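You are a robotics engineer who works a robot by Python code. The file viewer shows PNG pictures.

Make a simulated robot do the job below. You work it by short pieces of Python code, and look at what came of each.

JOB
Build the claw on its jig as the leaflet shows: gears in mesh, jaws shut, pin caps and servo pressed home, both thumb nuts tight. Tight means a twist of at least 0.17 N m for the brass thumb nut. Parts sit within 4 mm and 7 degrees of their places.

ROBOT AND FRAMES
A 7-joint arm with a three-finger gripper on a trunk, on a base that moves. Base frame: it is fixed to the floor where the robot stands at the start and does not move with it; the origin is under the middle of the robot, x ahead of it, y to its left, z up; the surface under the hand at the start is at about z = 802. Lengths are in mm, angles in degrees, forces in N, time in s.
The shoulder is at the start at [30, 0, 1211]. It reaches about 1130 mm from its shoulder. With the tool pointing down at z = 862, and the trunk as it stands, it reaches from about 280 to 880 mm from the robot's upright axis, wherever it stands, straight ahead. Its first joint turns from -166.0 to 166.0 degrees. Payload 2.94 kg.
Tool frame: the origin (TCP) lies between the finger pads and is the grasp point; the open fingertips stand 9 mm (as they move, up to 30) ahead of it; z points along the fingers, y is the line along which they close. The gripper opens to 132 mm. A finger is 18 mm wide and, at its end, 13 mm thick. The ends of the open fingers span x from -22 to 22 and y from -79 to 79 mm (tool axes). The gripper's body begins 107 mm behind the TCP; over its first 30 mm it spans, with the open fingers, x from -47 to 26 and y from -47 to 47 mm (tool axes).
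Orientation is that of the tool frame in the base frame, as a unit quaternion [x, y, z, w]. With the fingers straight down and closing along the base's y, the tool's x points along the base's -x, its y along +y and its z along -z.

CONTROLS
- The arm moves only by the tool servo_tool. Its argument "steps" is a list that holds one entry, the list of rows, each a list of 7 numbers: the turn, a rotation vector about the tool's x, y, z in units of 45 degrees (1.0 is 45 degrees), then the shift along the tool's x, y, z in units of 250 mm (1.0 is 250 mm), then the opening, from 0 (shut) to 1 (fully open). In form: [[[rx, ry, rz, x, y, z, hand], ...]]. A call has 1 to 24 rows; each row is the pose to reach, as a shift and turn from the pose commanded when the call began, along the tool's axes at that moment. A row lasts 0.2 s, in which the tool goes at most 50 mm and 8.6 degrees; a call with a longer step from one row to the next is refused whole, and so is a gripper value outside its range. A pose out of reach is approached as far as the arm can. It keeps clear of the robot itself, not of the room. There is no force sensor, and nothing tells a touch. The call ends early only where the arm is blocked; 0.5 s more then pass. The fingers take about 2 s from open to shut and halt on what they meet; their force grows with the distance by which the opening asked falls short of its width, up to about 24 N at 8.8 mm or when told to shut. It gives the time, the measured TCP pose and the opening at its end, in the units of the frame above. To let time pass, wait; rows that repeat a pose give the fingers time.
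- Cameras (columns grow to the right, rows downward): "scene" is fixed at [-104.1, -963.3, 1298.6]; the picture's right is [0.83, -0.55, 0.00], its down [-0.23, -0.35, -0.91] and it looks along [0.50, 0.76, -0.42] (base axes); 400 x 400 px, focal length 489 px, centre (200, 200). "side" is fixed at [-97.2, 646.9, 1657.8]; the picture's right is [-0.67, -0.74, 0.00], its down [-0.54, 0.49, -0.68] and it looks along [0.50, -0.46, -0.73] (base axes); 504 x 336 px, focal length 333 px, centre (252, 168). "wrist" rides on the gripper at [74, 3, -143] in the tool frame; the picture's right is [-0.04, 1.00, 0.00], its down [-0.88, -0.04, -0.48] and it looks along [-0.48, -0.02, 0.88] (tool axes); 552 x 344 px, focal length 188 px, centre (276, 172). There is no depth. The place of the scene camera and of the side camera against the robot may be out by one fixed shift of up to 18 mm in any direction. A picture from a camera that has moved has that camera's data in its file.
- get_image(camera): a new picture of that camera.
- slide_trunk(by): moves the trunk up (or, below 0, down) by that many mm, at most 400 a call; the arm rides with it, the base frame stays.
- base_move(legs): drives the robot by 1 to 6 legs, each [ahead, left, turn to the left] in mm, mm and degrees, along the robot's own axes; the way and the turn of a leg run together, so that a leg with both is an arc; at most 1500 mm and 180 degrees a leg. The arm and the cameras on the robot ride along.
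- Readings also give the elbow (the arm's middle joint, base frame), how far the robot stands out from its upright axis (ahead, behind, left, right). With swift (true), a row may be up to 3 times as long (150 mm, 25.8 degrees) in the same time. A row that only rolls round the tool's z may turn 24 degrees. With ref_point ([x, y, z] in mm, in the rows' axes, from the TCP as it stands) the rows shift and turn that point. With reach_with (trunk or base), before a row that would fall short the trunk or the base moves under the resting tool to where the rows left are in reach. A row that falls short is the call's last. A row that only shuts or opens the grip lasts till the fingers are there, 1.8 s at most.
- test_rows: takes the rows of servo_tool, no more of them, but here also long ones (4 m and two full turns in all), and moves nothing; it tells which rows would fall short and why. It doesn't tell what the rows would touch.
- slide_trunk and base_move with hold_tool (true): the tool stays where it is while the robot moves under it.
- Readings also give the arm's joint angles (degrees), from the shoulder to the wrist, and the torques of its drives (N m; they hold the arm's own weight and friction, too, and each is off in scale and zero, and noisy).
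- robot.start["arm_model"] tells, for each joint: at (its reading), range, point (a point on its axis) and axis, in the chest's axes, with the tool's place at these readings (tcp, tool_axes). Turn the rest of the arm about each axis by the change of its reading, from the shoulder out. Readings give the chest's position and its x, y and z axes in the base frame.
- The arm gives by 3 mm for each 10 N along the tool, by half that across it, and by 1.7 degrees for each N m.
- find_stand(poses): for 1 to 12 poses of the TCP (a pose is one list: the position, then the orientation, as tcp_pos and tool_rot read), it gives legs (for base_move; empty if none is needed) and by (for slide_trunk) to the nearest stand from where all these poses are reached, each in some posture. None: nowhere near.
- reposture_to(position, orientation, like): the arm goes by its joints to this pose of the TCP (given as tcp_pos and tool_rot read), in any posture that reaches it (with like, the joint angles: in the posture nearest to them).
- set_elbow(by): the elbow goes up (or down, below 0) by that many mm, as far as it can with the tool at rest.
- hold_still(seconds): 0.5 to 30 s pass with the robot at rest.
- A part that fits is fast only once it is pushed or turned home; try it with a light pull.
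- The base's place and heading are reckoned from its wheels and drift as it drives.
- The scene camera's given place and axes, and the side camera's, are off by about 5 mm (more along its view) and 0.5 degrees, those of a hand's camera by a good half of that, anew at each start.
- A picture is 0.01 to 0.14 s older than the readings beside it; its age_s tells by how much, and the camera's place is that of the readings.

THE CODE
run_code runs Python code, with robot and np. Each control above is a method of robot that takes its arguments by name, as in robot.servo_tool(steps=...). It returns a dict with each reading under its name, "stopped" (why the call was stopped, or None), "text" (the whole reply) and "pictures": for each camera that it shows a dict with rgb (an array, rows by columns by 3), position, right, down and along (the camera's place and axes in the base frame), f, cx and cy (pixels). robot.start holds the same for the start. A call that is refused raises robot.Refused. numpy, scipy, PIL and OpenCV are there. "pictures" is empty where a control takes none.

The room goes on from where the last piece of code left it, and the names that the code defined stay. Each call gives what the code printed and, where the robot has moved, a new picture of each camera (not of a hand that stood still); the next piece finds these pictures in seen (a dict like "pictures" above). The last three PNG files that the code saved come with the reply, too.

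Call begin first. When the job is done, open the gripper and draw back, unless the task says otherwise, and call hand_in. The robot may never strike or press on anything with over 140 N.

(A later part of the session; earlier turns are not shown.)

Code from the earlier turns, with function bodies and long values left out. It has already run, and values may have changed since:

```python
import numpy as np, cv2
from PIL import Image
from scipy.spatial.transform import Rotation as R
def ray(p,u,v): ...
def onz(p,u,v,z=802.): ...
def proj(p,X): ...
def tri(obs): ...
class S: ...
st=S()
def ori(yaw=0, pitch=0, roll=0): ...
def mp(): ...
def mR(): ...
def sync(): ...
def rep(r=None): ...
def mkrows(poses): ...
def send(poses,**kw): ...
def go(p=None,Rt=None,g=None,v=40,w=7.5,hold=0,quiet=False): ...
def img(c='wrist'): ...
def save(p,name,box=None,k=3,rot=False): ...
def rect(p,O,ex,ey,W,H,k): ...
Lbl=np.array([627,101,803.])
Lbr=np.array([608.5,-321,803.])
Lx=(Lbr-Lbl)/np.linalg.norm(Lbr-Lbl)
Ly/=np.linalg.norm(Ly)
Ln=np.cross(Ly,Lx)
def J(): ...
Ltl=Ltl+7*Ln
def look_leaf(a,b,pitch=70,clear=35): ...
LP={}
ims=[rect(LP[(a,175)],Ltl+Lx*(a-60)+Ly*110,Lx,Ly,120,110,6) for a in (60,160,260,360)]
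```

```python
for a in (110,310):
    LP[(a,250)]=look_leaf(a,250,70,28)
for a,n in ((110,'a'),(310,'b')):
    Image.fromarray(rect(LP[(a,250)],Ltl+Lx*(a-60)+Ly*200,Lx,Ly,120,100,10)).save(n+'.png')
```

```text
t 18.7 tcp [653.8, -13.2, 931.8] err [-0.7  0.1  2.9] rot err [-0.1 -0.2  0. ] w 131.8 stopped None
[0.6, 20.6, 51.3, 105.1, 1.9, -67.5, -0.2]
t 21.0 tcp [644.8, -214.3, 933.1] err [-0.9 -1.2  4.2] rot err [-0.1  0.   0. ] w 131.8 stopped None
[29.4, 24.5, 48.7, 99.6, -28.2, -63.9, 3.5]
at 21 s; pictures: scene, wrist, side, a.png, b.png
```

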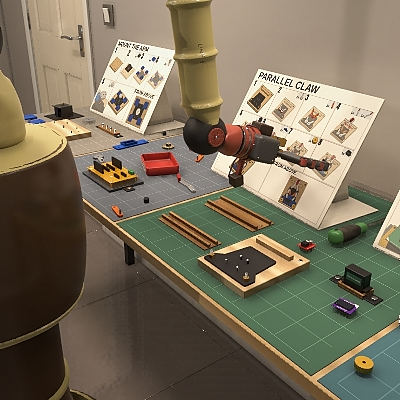

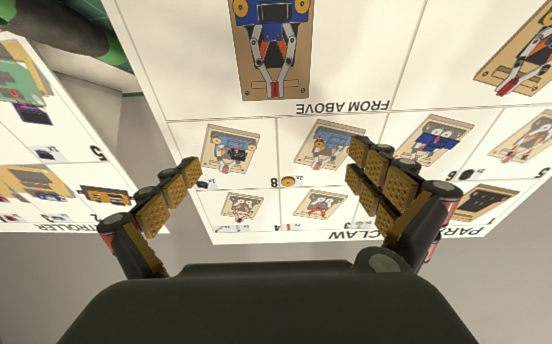

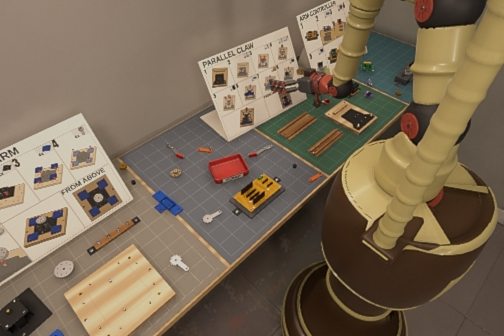

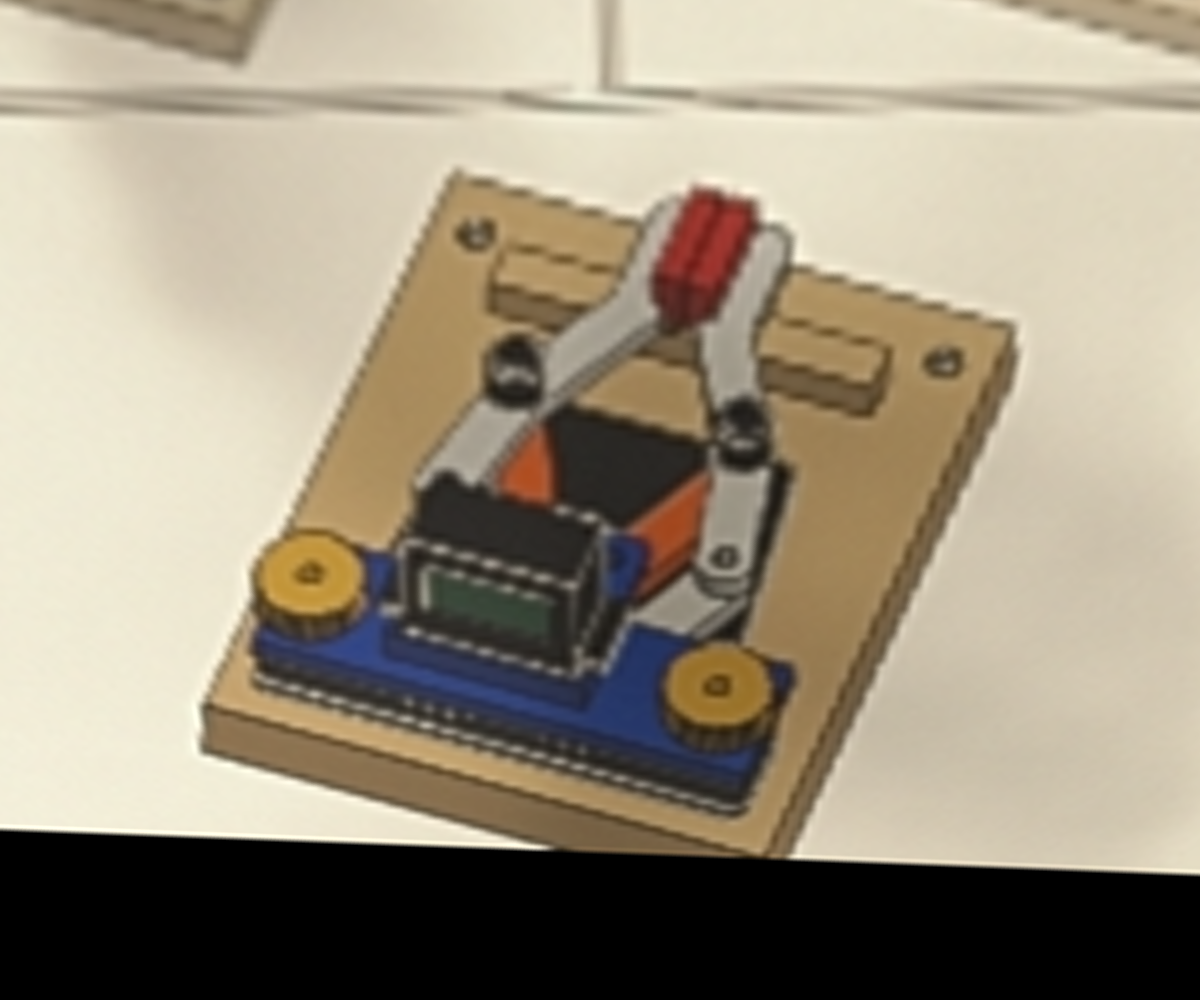

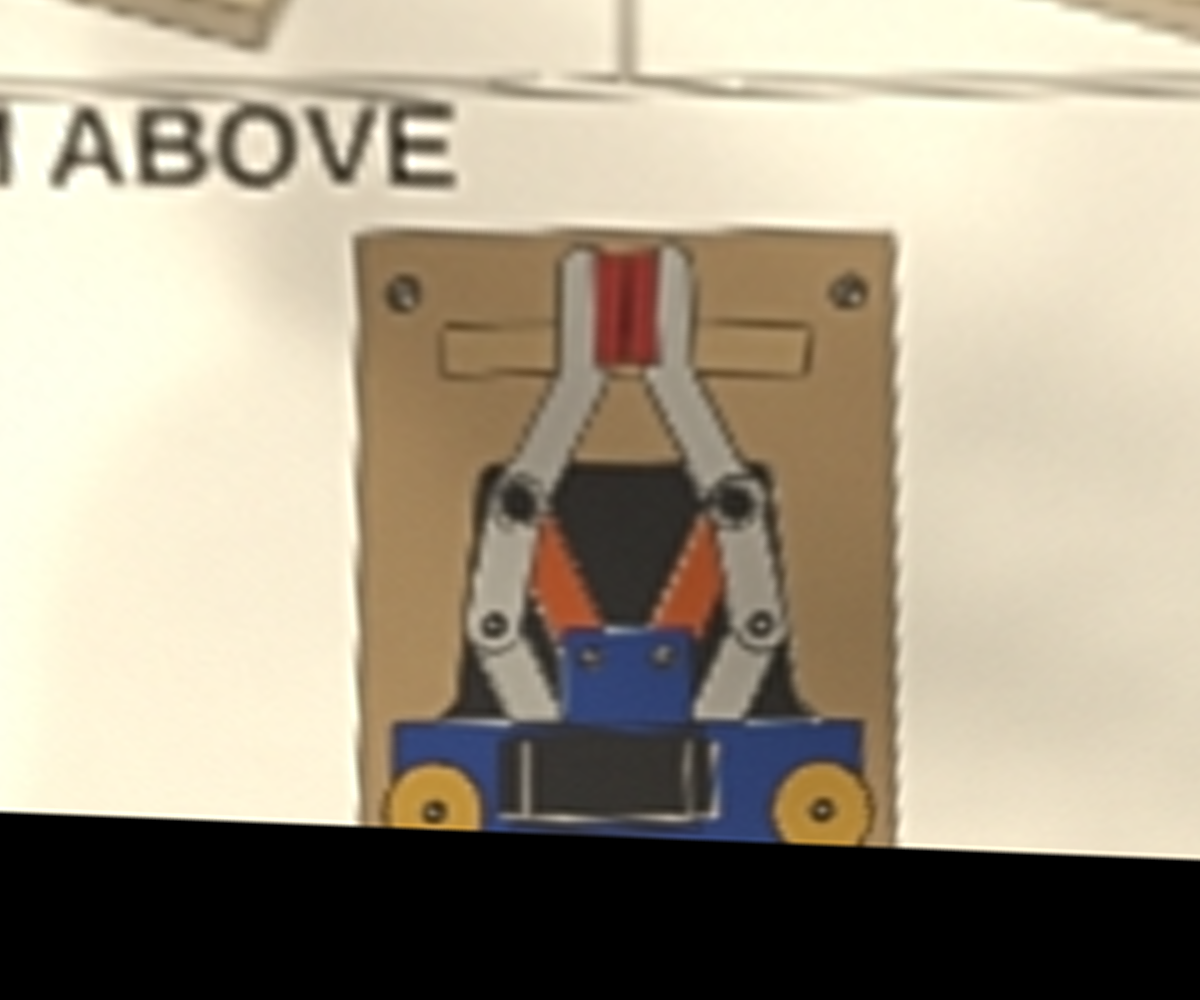

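```python
LP[(310,268)]=look_leaf(310,268,70,28)
Image.fromarray(rect(LP[(310,268)],Ltl+Lx*(310-45)+Ly*215,Lx,Ly,90,85,12)).save('a.png')
go([560,-205,1010],ori(-21,65)); print(J())
go([480,-175,1030],ori(-21,0)); print(J())
go([450,-350,920],ori(0,0)); print(J())
p=img(); J1=p; save(p,'b.png',rot=True)
```

```text
t 21.7 tcp [636.1, -214.5, 917.2] err [-0.6 -1.8  3.9] rot err [-0.1  0.   0. ] w 131.8 stopped None
[30.0, 26.0, 49.8, 98.9, -28.5, -65.8, 2.5]
t 22.9 tcp [558.3, -204.8, 1012.3] err [-1.7  0.2  2.3] rot err [ 0.1 -0.4 -0.1] w 131.8 stopped None
[21.8, 4.8, 47.7, 119.2, -1.1, -57.1, 0.6]
t 25.2 tcp [479.1, -175.5, 1033.9] err [-0.9 -0.5  3.9] rot err [-0.1  0.   0.1] w 131.8 stopped None
[21.5, 10.4, 20.8, 111.0, 0.0, 37.5, -0.7]
t 27.1 tcp [449.0, -350.3, 924.5] err [-1.  -0.3  4.5] rot err [ 0.2 -0.1 -0.1] w 131.8 stopped None
[40.2, 25.9, 24.3, 99.1, 0.6, 30.5, -40.6]
at 27 s; pictures: scene, wrist, side, a.png, b.png
```

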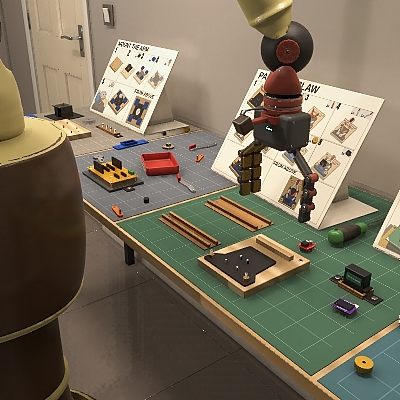

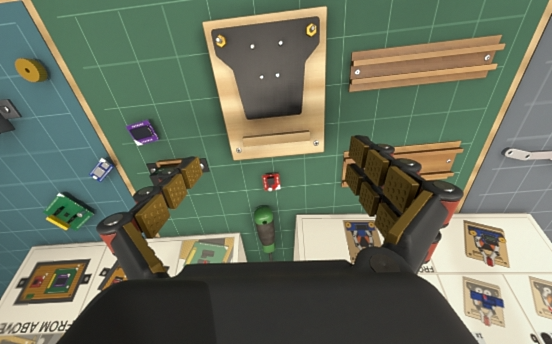

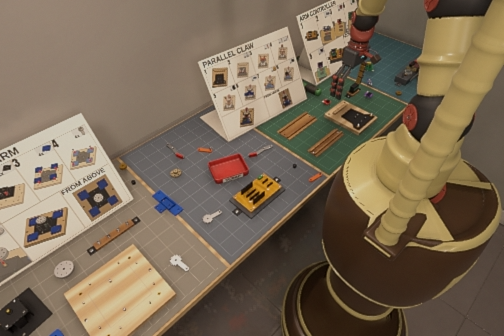

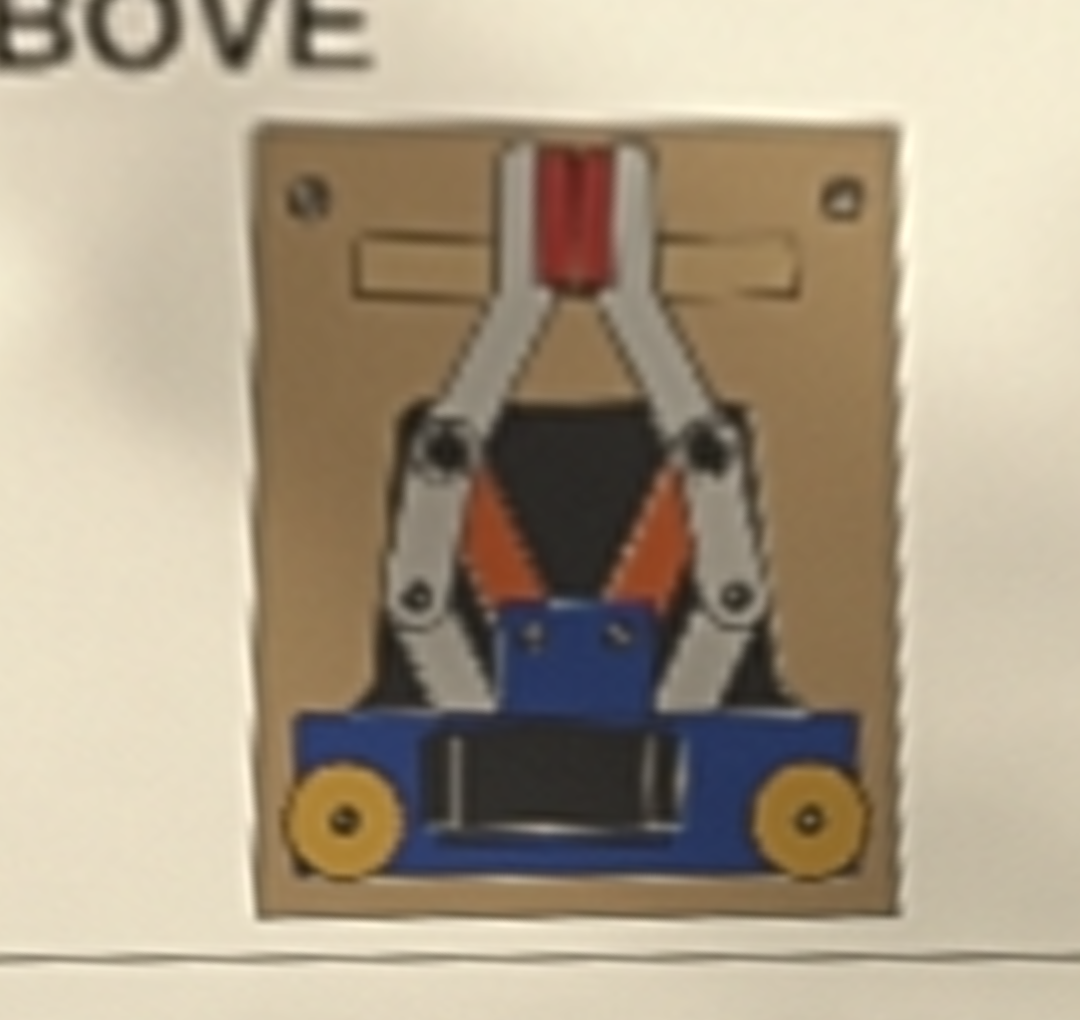

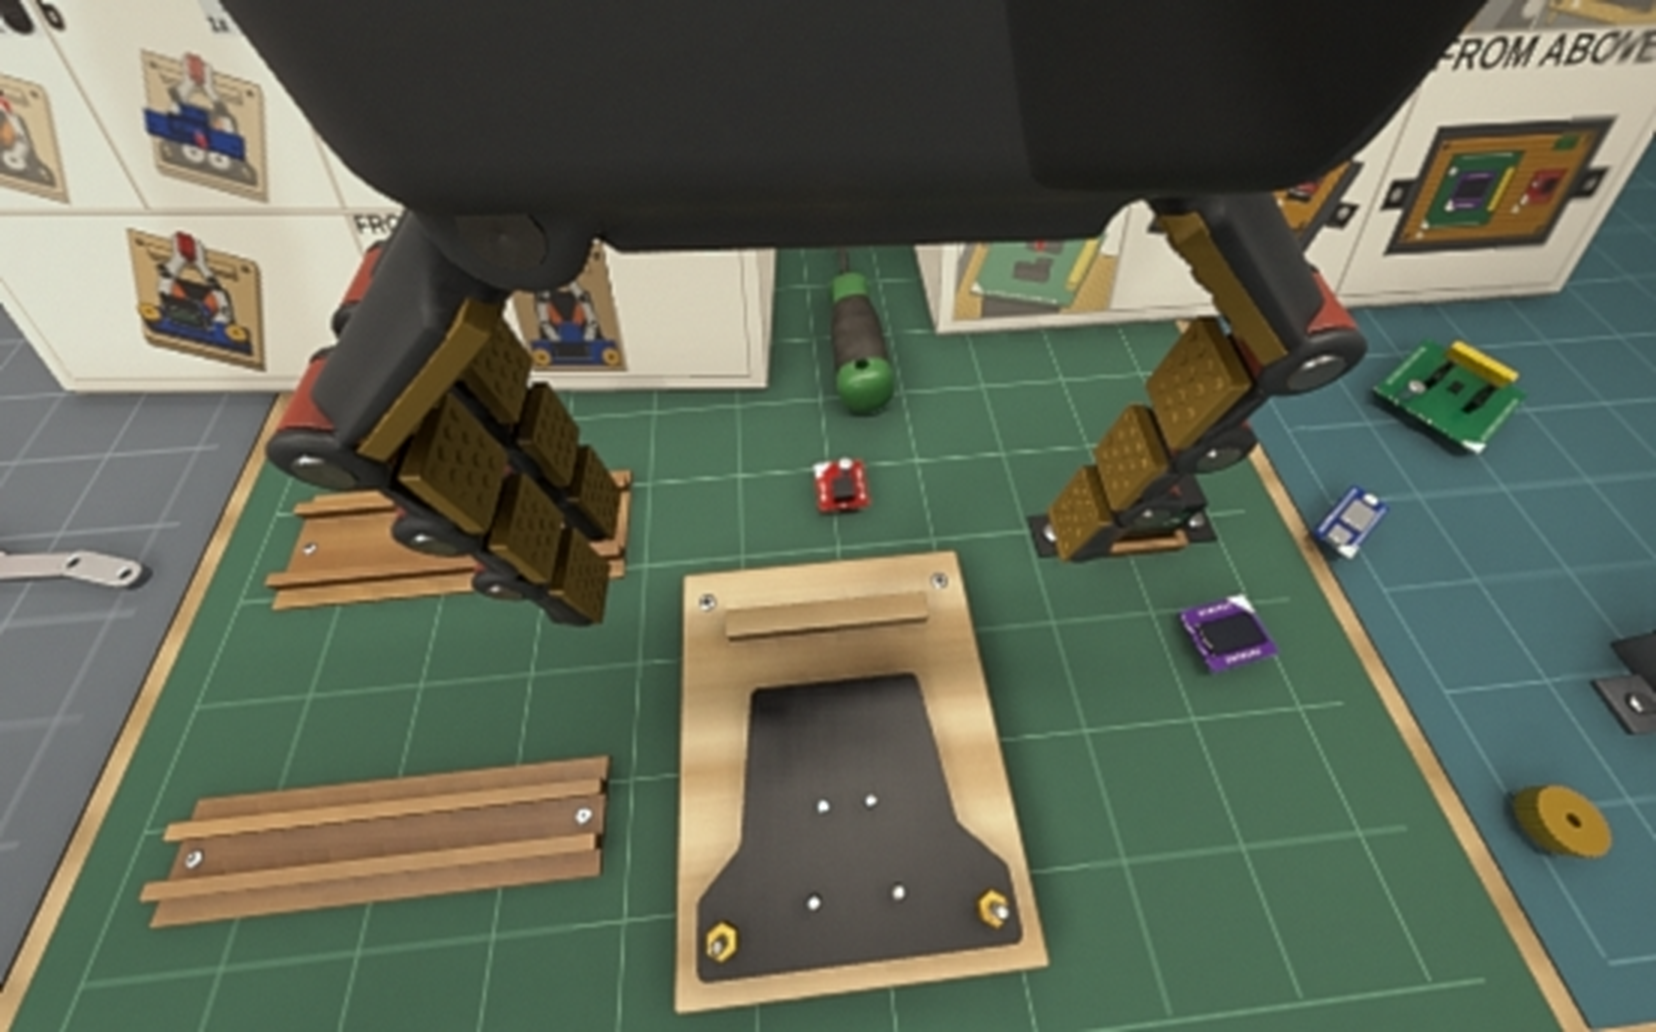

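```python
CAL=[J1]
for yaw,pos,pit in [(0,(440,-355,875),0),(0,(400,-300,880),0),(50,(400,-340,880),0),(100,(390,-330,880),0),(100,(400,-300,940),0),(40,(420,-380,960),0),(-45,(410,-370,880),0),(-90,(390,-390,880),0),(-135,(370,-360,900),0),(-180,(360,-350,880),0),(-180,(380,-320,950),0),(-90,(400,-370,930),15),(0,(420,-350,900),20),(0,(420,-350,900),-15)]:
    go(pos,ori(yaw,pit),hold=2)
    CAL.append(img())
go((440,-355,900),ori(0))
def top(p,c,W,H,k,z):
    # natural view: picture up = +x, picture right = -y
    O=np.array([c[0]+H/2,c[1]+W/2,z]); return rect(p,O,[0,-1,0],[-1,0,0],W,H,k)
Image.fromarray(np.hstack([top(CAL[i],(430,-350),400,400,2,802) for i in (0,11)])).save('a.png')
ims=[CAL[i]['rgb'] for i in range(15)]
Image.fromarray(np.vstack([np.hstack(ims[i*3:i*3+3]) for i in range(5)])).save('b.png')
for p in CAL[:3]:
    Rr=R.from_quat(p['rot']);print(Rr.inv().apply(p['position']-p['tcp']),np.round(Rr.inv().apply(p['along']),4).tolist(),p['rot'],p['age_s'])
print(robot.get_image(camera='wrist').keys())
```

```text
t 28.2 tcp [440.4, -355.7, 878.2] err [ 0.4 -0.7  3.2] rot err [ 0.3 -0.1 -0.1] w 131.8 stopped None
t 29.4 tcp [401.0, -302.3, 882.9] err [ 1.  -2.3  2.9] rot err [ 0.2 -0.1 -0.1] w 131.8 stopped None
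t 31.3 tcp [400.4, -341.1, 882.8] err [ 0.4 -1.1  2.8] rot err [ 0.5  0.1 -0.3] w 131.8 stopped None
t 33.1 tcp [389.6, -332.2, 881.8] err [-0.4 -2.2  1.8] rot err [-0.   0.2  0.1] w 131.8 stopped None
t 34.3 tcp [399.4, -302.6, 943.4] err [-0.6 -2.6  3.4] rot err [ 0.1  0.1 -0. ] w 131.8 stopped None
t 36.8 tcp [419.1, -381.0, 964.7] err [-0.9 -1.   4.7] rot err [ 0.3 -0.1  0.1] w 131.8 stopped None
t 39.8 tcp [409.3, -371.8, 882.4] err [-0.7 -1.8  2.4] rot err [ 0.3  0.1 -0. ] w 131.8 stopped None
t 41.5 tcp [389.5, -393.2, 881.8] err [-0.5 -3.2  1.8] rot err [ 0.2 -0.1 -0. ] w 131.8 stopped None
t 43.5 tcp [368.9, -362.5, 902.0] err [-1.1 -2.5  2. ] rot err [ 0.1 -0.1  0. ] w 131.8 stopped None
t 45.5 tcp [361.3, -350.4, 882.5] err [ 1.3 -0.4  2.5] rot err [ 0.3 -0.1 -0. ] w 131.8 stopped None
t 46.8 tcp [379.7, -321.7, 955.1] err [-0.3 -1.7  5.1] rot err [ 0.3 -0.1  0.1] w 131.8 stopped None
t 49.9 tcp [400.2, -372.7, 933.0] err [ 0.2 -2.7  3. ] rot err [0.1 0.1 0.1] w 131.8 stopped None
t 53.4 tcp [419.4, -352.4, 903.6] err [-0.6 -2.4  3.6] rot err [ 0.1 -0.  -0.1] w 131.8 stopped None
t 54.8 tcp [419.5, -352.1, 903.5] err [-0.5 -2.1  3.5] rot err [ -0.2 -21.5   0. ] w 131.8 stopped None
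t 56.4 tcp [438.8, -356.2, 909.9] err [-1.2 -1.2  9.9] rot err [ -0.1 -21.3  -0.2] w 131.8 stopped None
[  72.52    2.92 -142.43] [-0.4752, -0.021, 0.8796] [0.001, 1.0, 0.002, 0.001] 0.043
[  74.32    2.11 -142.84] [-0.4735, -0.0226, 0.8805] [0.001, 1.0, 0.003, 0.001] 0.03
[  73.72    2.73 -143.84] [-0.4757, -0.0215, 0.8794] [0.001, 1.0, 0.002, 0.001] 0.017
dict_keys(['stopped', 'text', 'taken', 'pictures'])
at 56 s; pictures: scene, wrist, side, a.png, b.png
```

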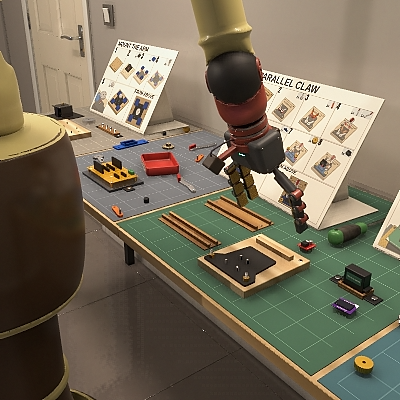

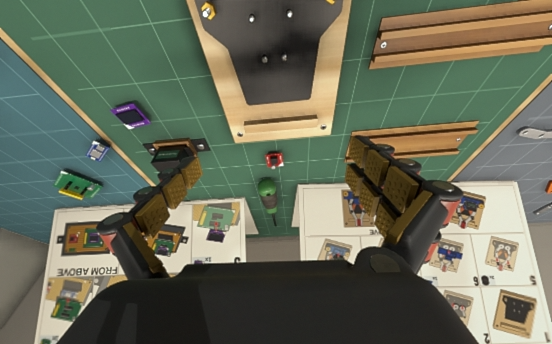

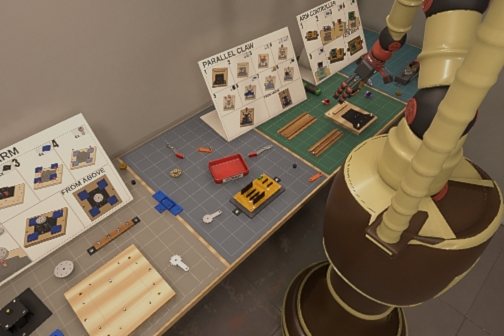

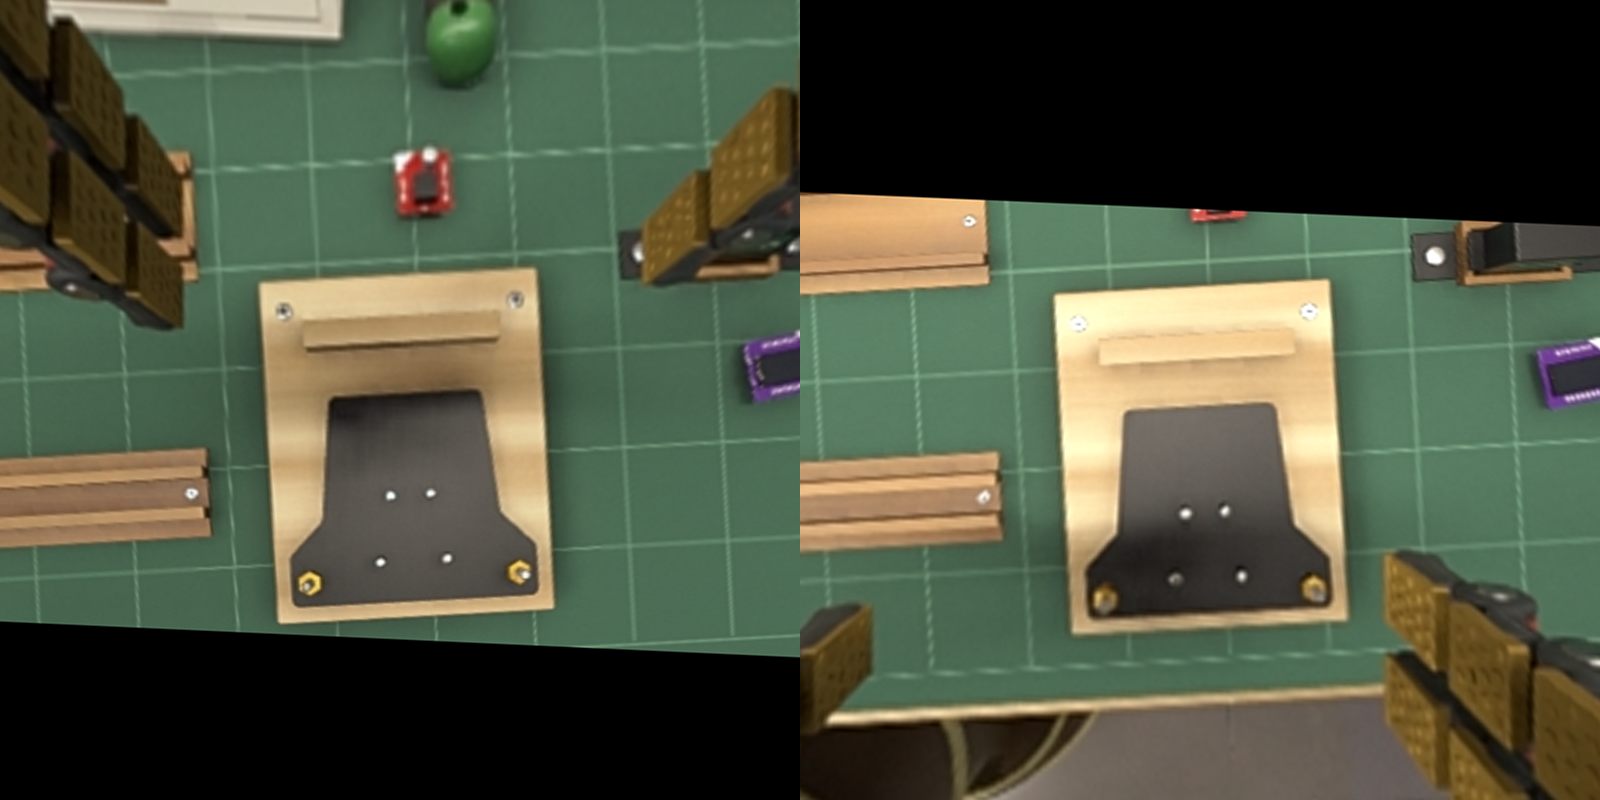

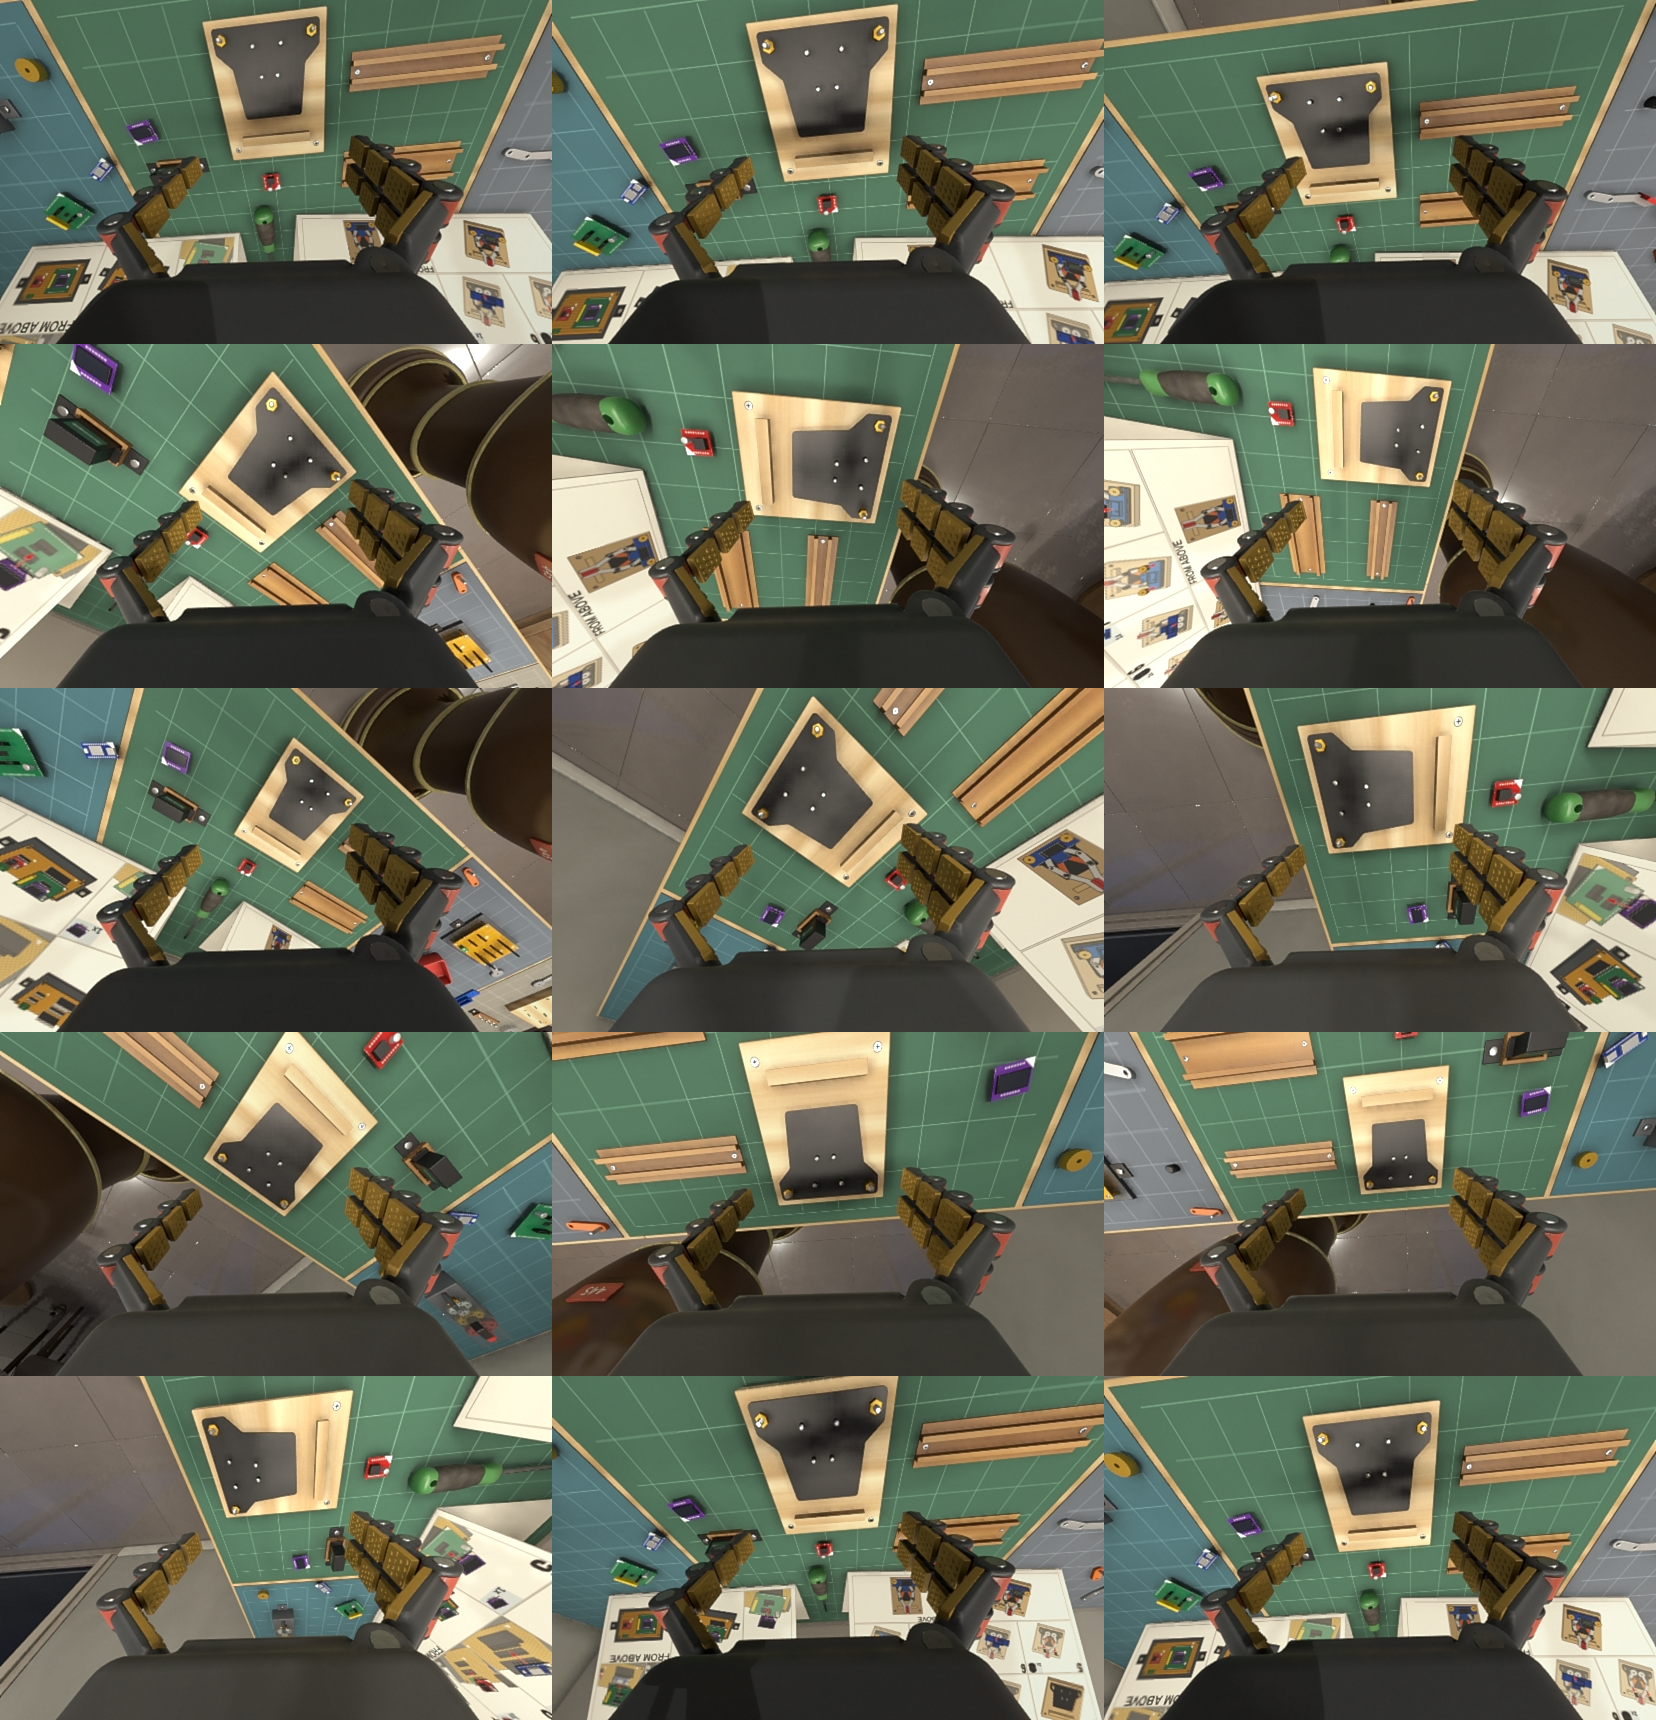

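```python
print(st.last['text']); print([k for k in st.last])
for p in CAL[-4:]: print(p['tcp'],p['rot'])
print(robot.get_image(camera='wrist')['text'],robot.get_image(camera='wrist')['taken'])
sync()
r=go((440,-355,900),ori(0)); print(r['text'])
```

```text
time: 56.4
tcp_pos: [438.8, -356.2, 909.9]
tool_rot: [0.002, 0.983, -0.001, 0.185]
gripper_width: 131.8
joint angles: [49.1, 40.6, -3.4, 126.7, -94.8, -16.1, 48.1]
joint torques: [-0.65, -26.89, -15.37, -5.23, 0.16, -0.55, -0.04]
elbow: [237.4, -236.4, 1549.0]
joints allow a turn about the tool's z of: [120.0, -220.0]
trunk travel left (down, up): [-286.0, 254.0]
robot x, y, heading: [-1.8, 1.1, 0.2]
stands out: [462.0, 270.0, 270.0, 445.0]
chest position: [4.9, -3.2, 1225.5]
chest axes: [[1.0, 0.0, -0.0035], [0.0, 1.0, 0.0024], [0.0035, -0.0024, 1.0]]
['stopped', 'text', 'time', 'tcp_pos', 'tool_rot', 'gripper_width', 'joint angles', 'joint torques', 'elbow', "joints allow a turn about the tool's z of", 'trunk travel left (down, up)', 'robot x, y, heading', 'stands out', 'chest position', 'chest axes', 'pictures']
[ 379.7 -321.7  955.1] [1.0, 0.001, 0.001, -0.003]
[ 400.2 -372.7  933. ] [0.701, 0.702, -0.092, 0.091]
[ 419.4 -352.4  903.6] [0.001, 0.985, 0.001, 0.174]
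[ 419.5 -352.1  903.5] [0.0, 0.998, -0.002, 0.057]
taken 
t 57.5 tcp [439.3, -355.4, 902.9] err [-0.7 -0.4  2.9] rot err [-0.1 -6.9  0.3] w 131.8 stopped None
time: 57.5
tcp_pos: [439.3, -355.4, 902.9]
tool_rot: [-0.003, 0.998, -0.001, 0.06]
gripper_width: 131.8
joint angles: [43.5, 45.3, -10.0, 123.1, -163.3, -16.9, 120.5]
joint torques: [-0.13, -28.01, -15.63, -5.68, 0.08, 0.1, -0.05]
elbow: [264.1, -221.1, 1538.9]
out of reach, approached as far as the arm can: row 3 (row 3: joint 5 at its end (1 is at the shoulder); short by 3.0 mm and 7.0 degrees)
joints allow a turn about the tool's z of: [50.0, -290.0]
trunk travel left (down, up): [-289.0, 251.0]
robot x, y, heading: [-1.8, 1.1, 0.2]
stands out: [472.0, 270.0, 270.0, 444.0]
chest position: [4.7, -3.2, 1223.7]
chest axes: [[1.0, -0.0001, -0.0044], [0.0001, 1.0, 0.0022], [0.0044, -0.0022, 1.0]]
at 58 s; pictures: scene, wrist, side
```

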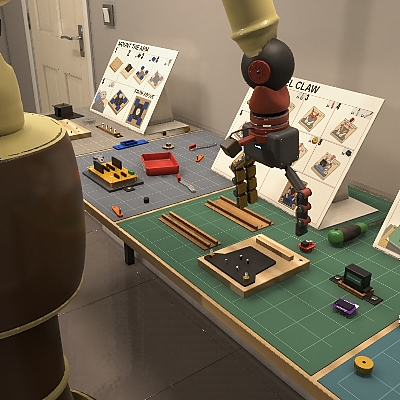

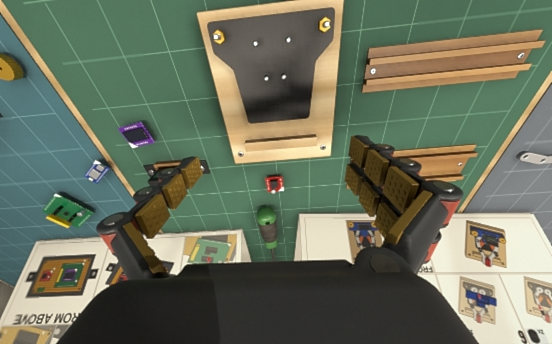

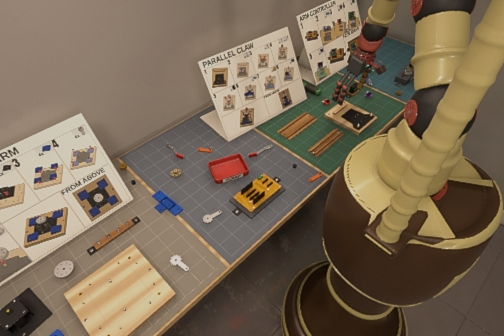

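```python
class Short(Exception): pass
def send(poses,**kw):
    r=robot.servo_tool(steps=[mkrows(poses)],**kw)
    st.last=r; st.p=np.array(poses[-1][0],float); st.R=poses[-1][1]; st.g=poses[-1][2]
    if r['stopped'] or 'out of reach' in r['text']:
        print(r['text']); sync(); raise Short(str(r['stopped']))
    return r
sync()
go((420,-300,1040),ori(0,12)); print(J())
r=robot.reposture_to(position=[430,-290,1060],orientation=[0,1,0,0],like=[35,10,22,108,0,40,-35]); st.last=r; sync(); print(r['text'])
st.p=np.array([430,-290,1060.]);st.R=ori(0)
```

```text
t 59.4 tcp [419.1, -300.9, 1041.0] err [-0.9 -0.9  1. ] rot err [ 0.2  0.1 -0.1] w 131.8 stopped None
[42.4, 25.6, -11.5, 134.0, -159.6, -24.2, 119.7]
time: 64.7
tcp_pos: [429.5, -289.9, 1059.9]
tool_rot: [0.0, 1.0, 0.002, 0.0]
gripper_width: 131.8
joint angles: [36.2, 25.2, -11.5, 125.6, 0.3, 40.6, -36.4]
joint torques: [0.55, -21.87, -15.33, -9.43, -0.05, 0.14, -0.03]
elbow: [183.6, -112.7, 1618.4]
trunk travel left (down, up): [-289.0, 251.0]
robot x, y, heading: [-1.8, 1.1, 0.2]
stands out: [496.0, 270.0, 272.0, 378.0]
chest position: [4.0, -1.0, 1205.4]
chest axes: [[1.0, 0.0, -0.0035], [0.0, 1.0, 0.0013], [0.0035, -0.0013, 1.0]]
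at 65 s; pictures: scene, wrist, side
```

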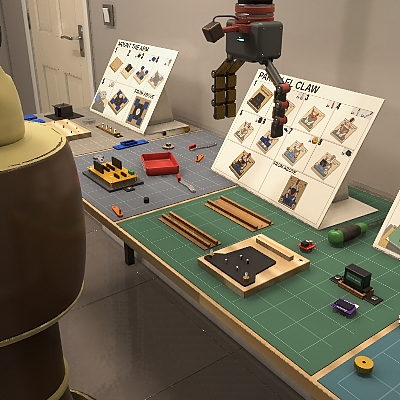

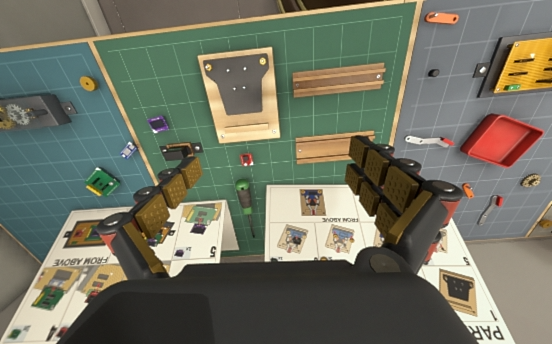

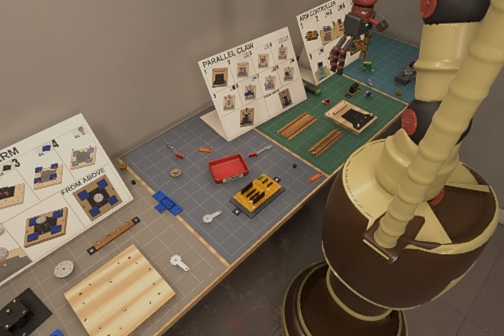

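```python
def tp_(p,c,W,H,k,z,px,py):
    X=np.array([c[0]+H/2-py/k,c[1]+W/2-px/k,z]); return X
# corners from the two rectified views (z=802 plane) -> rays -> triangulate
def fromtop(p,px,py):
    return (p,*proj(p,tp_(p,(430,-350),400,400,2,802,px,py)))
for n,a,b in [('FL',(260,283),(1055-800,295)),('FR',(537,268),(1330-800,280)),('NR',(553,608),(1348-800,619)),('NL',(278,622),(1072-800,634)),('plFL',(330,399),(1124-800,410)),('pinLL',(390,495),(1185-800,513)),('pinLR',(431,493),(1225-800,511)),('pinGL',(380,562),(1175-800,579)),('pinGR',(447,558),(1242-800,576)),('barFL',(304,320),(1099-800,338))]:
    print(n,tri([fromtop(CAL[0],*a),fromtop(CAL[11],*b)]))
Image.fromarray(np.hstack([top(CAL[i],(405,-353),150,180,5.5,818) for i in (1,4)])).save('a.png')
save(CAL[13],'b.png',box=(175,0,355,170),k=8,rot=True)
save(CAL[8],'c.png',box=(185,10,385,180),k=8,rot=True)
```

```text
FL (array([ 481.42, -282.01,  817.59]), [array([ 1.4, -0.4]), array([ 1.5, -0.6])])
FR (array([ 488.19, -412.15,  818.21]), [array([ 1.3, -0.4]), array([ 1.7, -0.4])])
NR (array([ 329.84, -418.65,  822.96]), [array([ 1.5, -0.2]), array([ 1. , -0.1])])
NL (array([ 321.62, -290.35,  818.17]), [array([ 2.3, -1.2]), array([ 1.3, -0.6])])
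plFL (array([ 426.91, -314.76,  816.92]), [array([ 1.6, -0.5]), array([ 1.5, -0.5])])
pinLL (array([ 381.33, -343.11,  829.59]), [array([ 1.9, -0.6]), array([ 1.5, -0.4])])
pinLR (array([ 382.26, -361.32,  830.07]), [array([ 2. , -0.6]), array([ 1.6, -0.4])])
pinGL (array([ 351.18, -338.6 ,  828.76]), [array([ 2.1, -0.8]), array([ 1.4, -0.4])])
pinGR (array([ 353.43, -368.52,  831.78]), [array([ 2. , -0.6]), array([ 1.4, -0.3])])
barFL (array([ 460.83, -303.93,  826.35]), [array([ 1.7, -0.5]), array([ 1.8, -0.6])])
at 65 s; pictures: a.png, b.png, c.png
```

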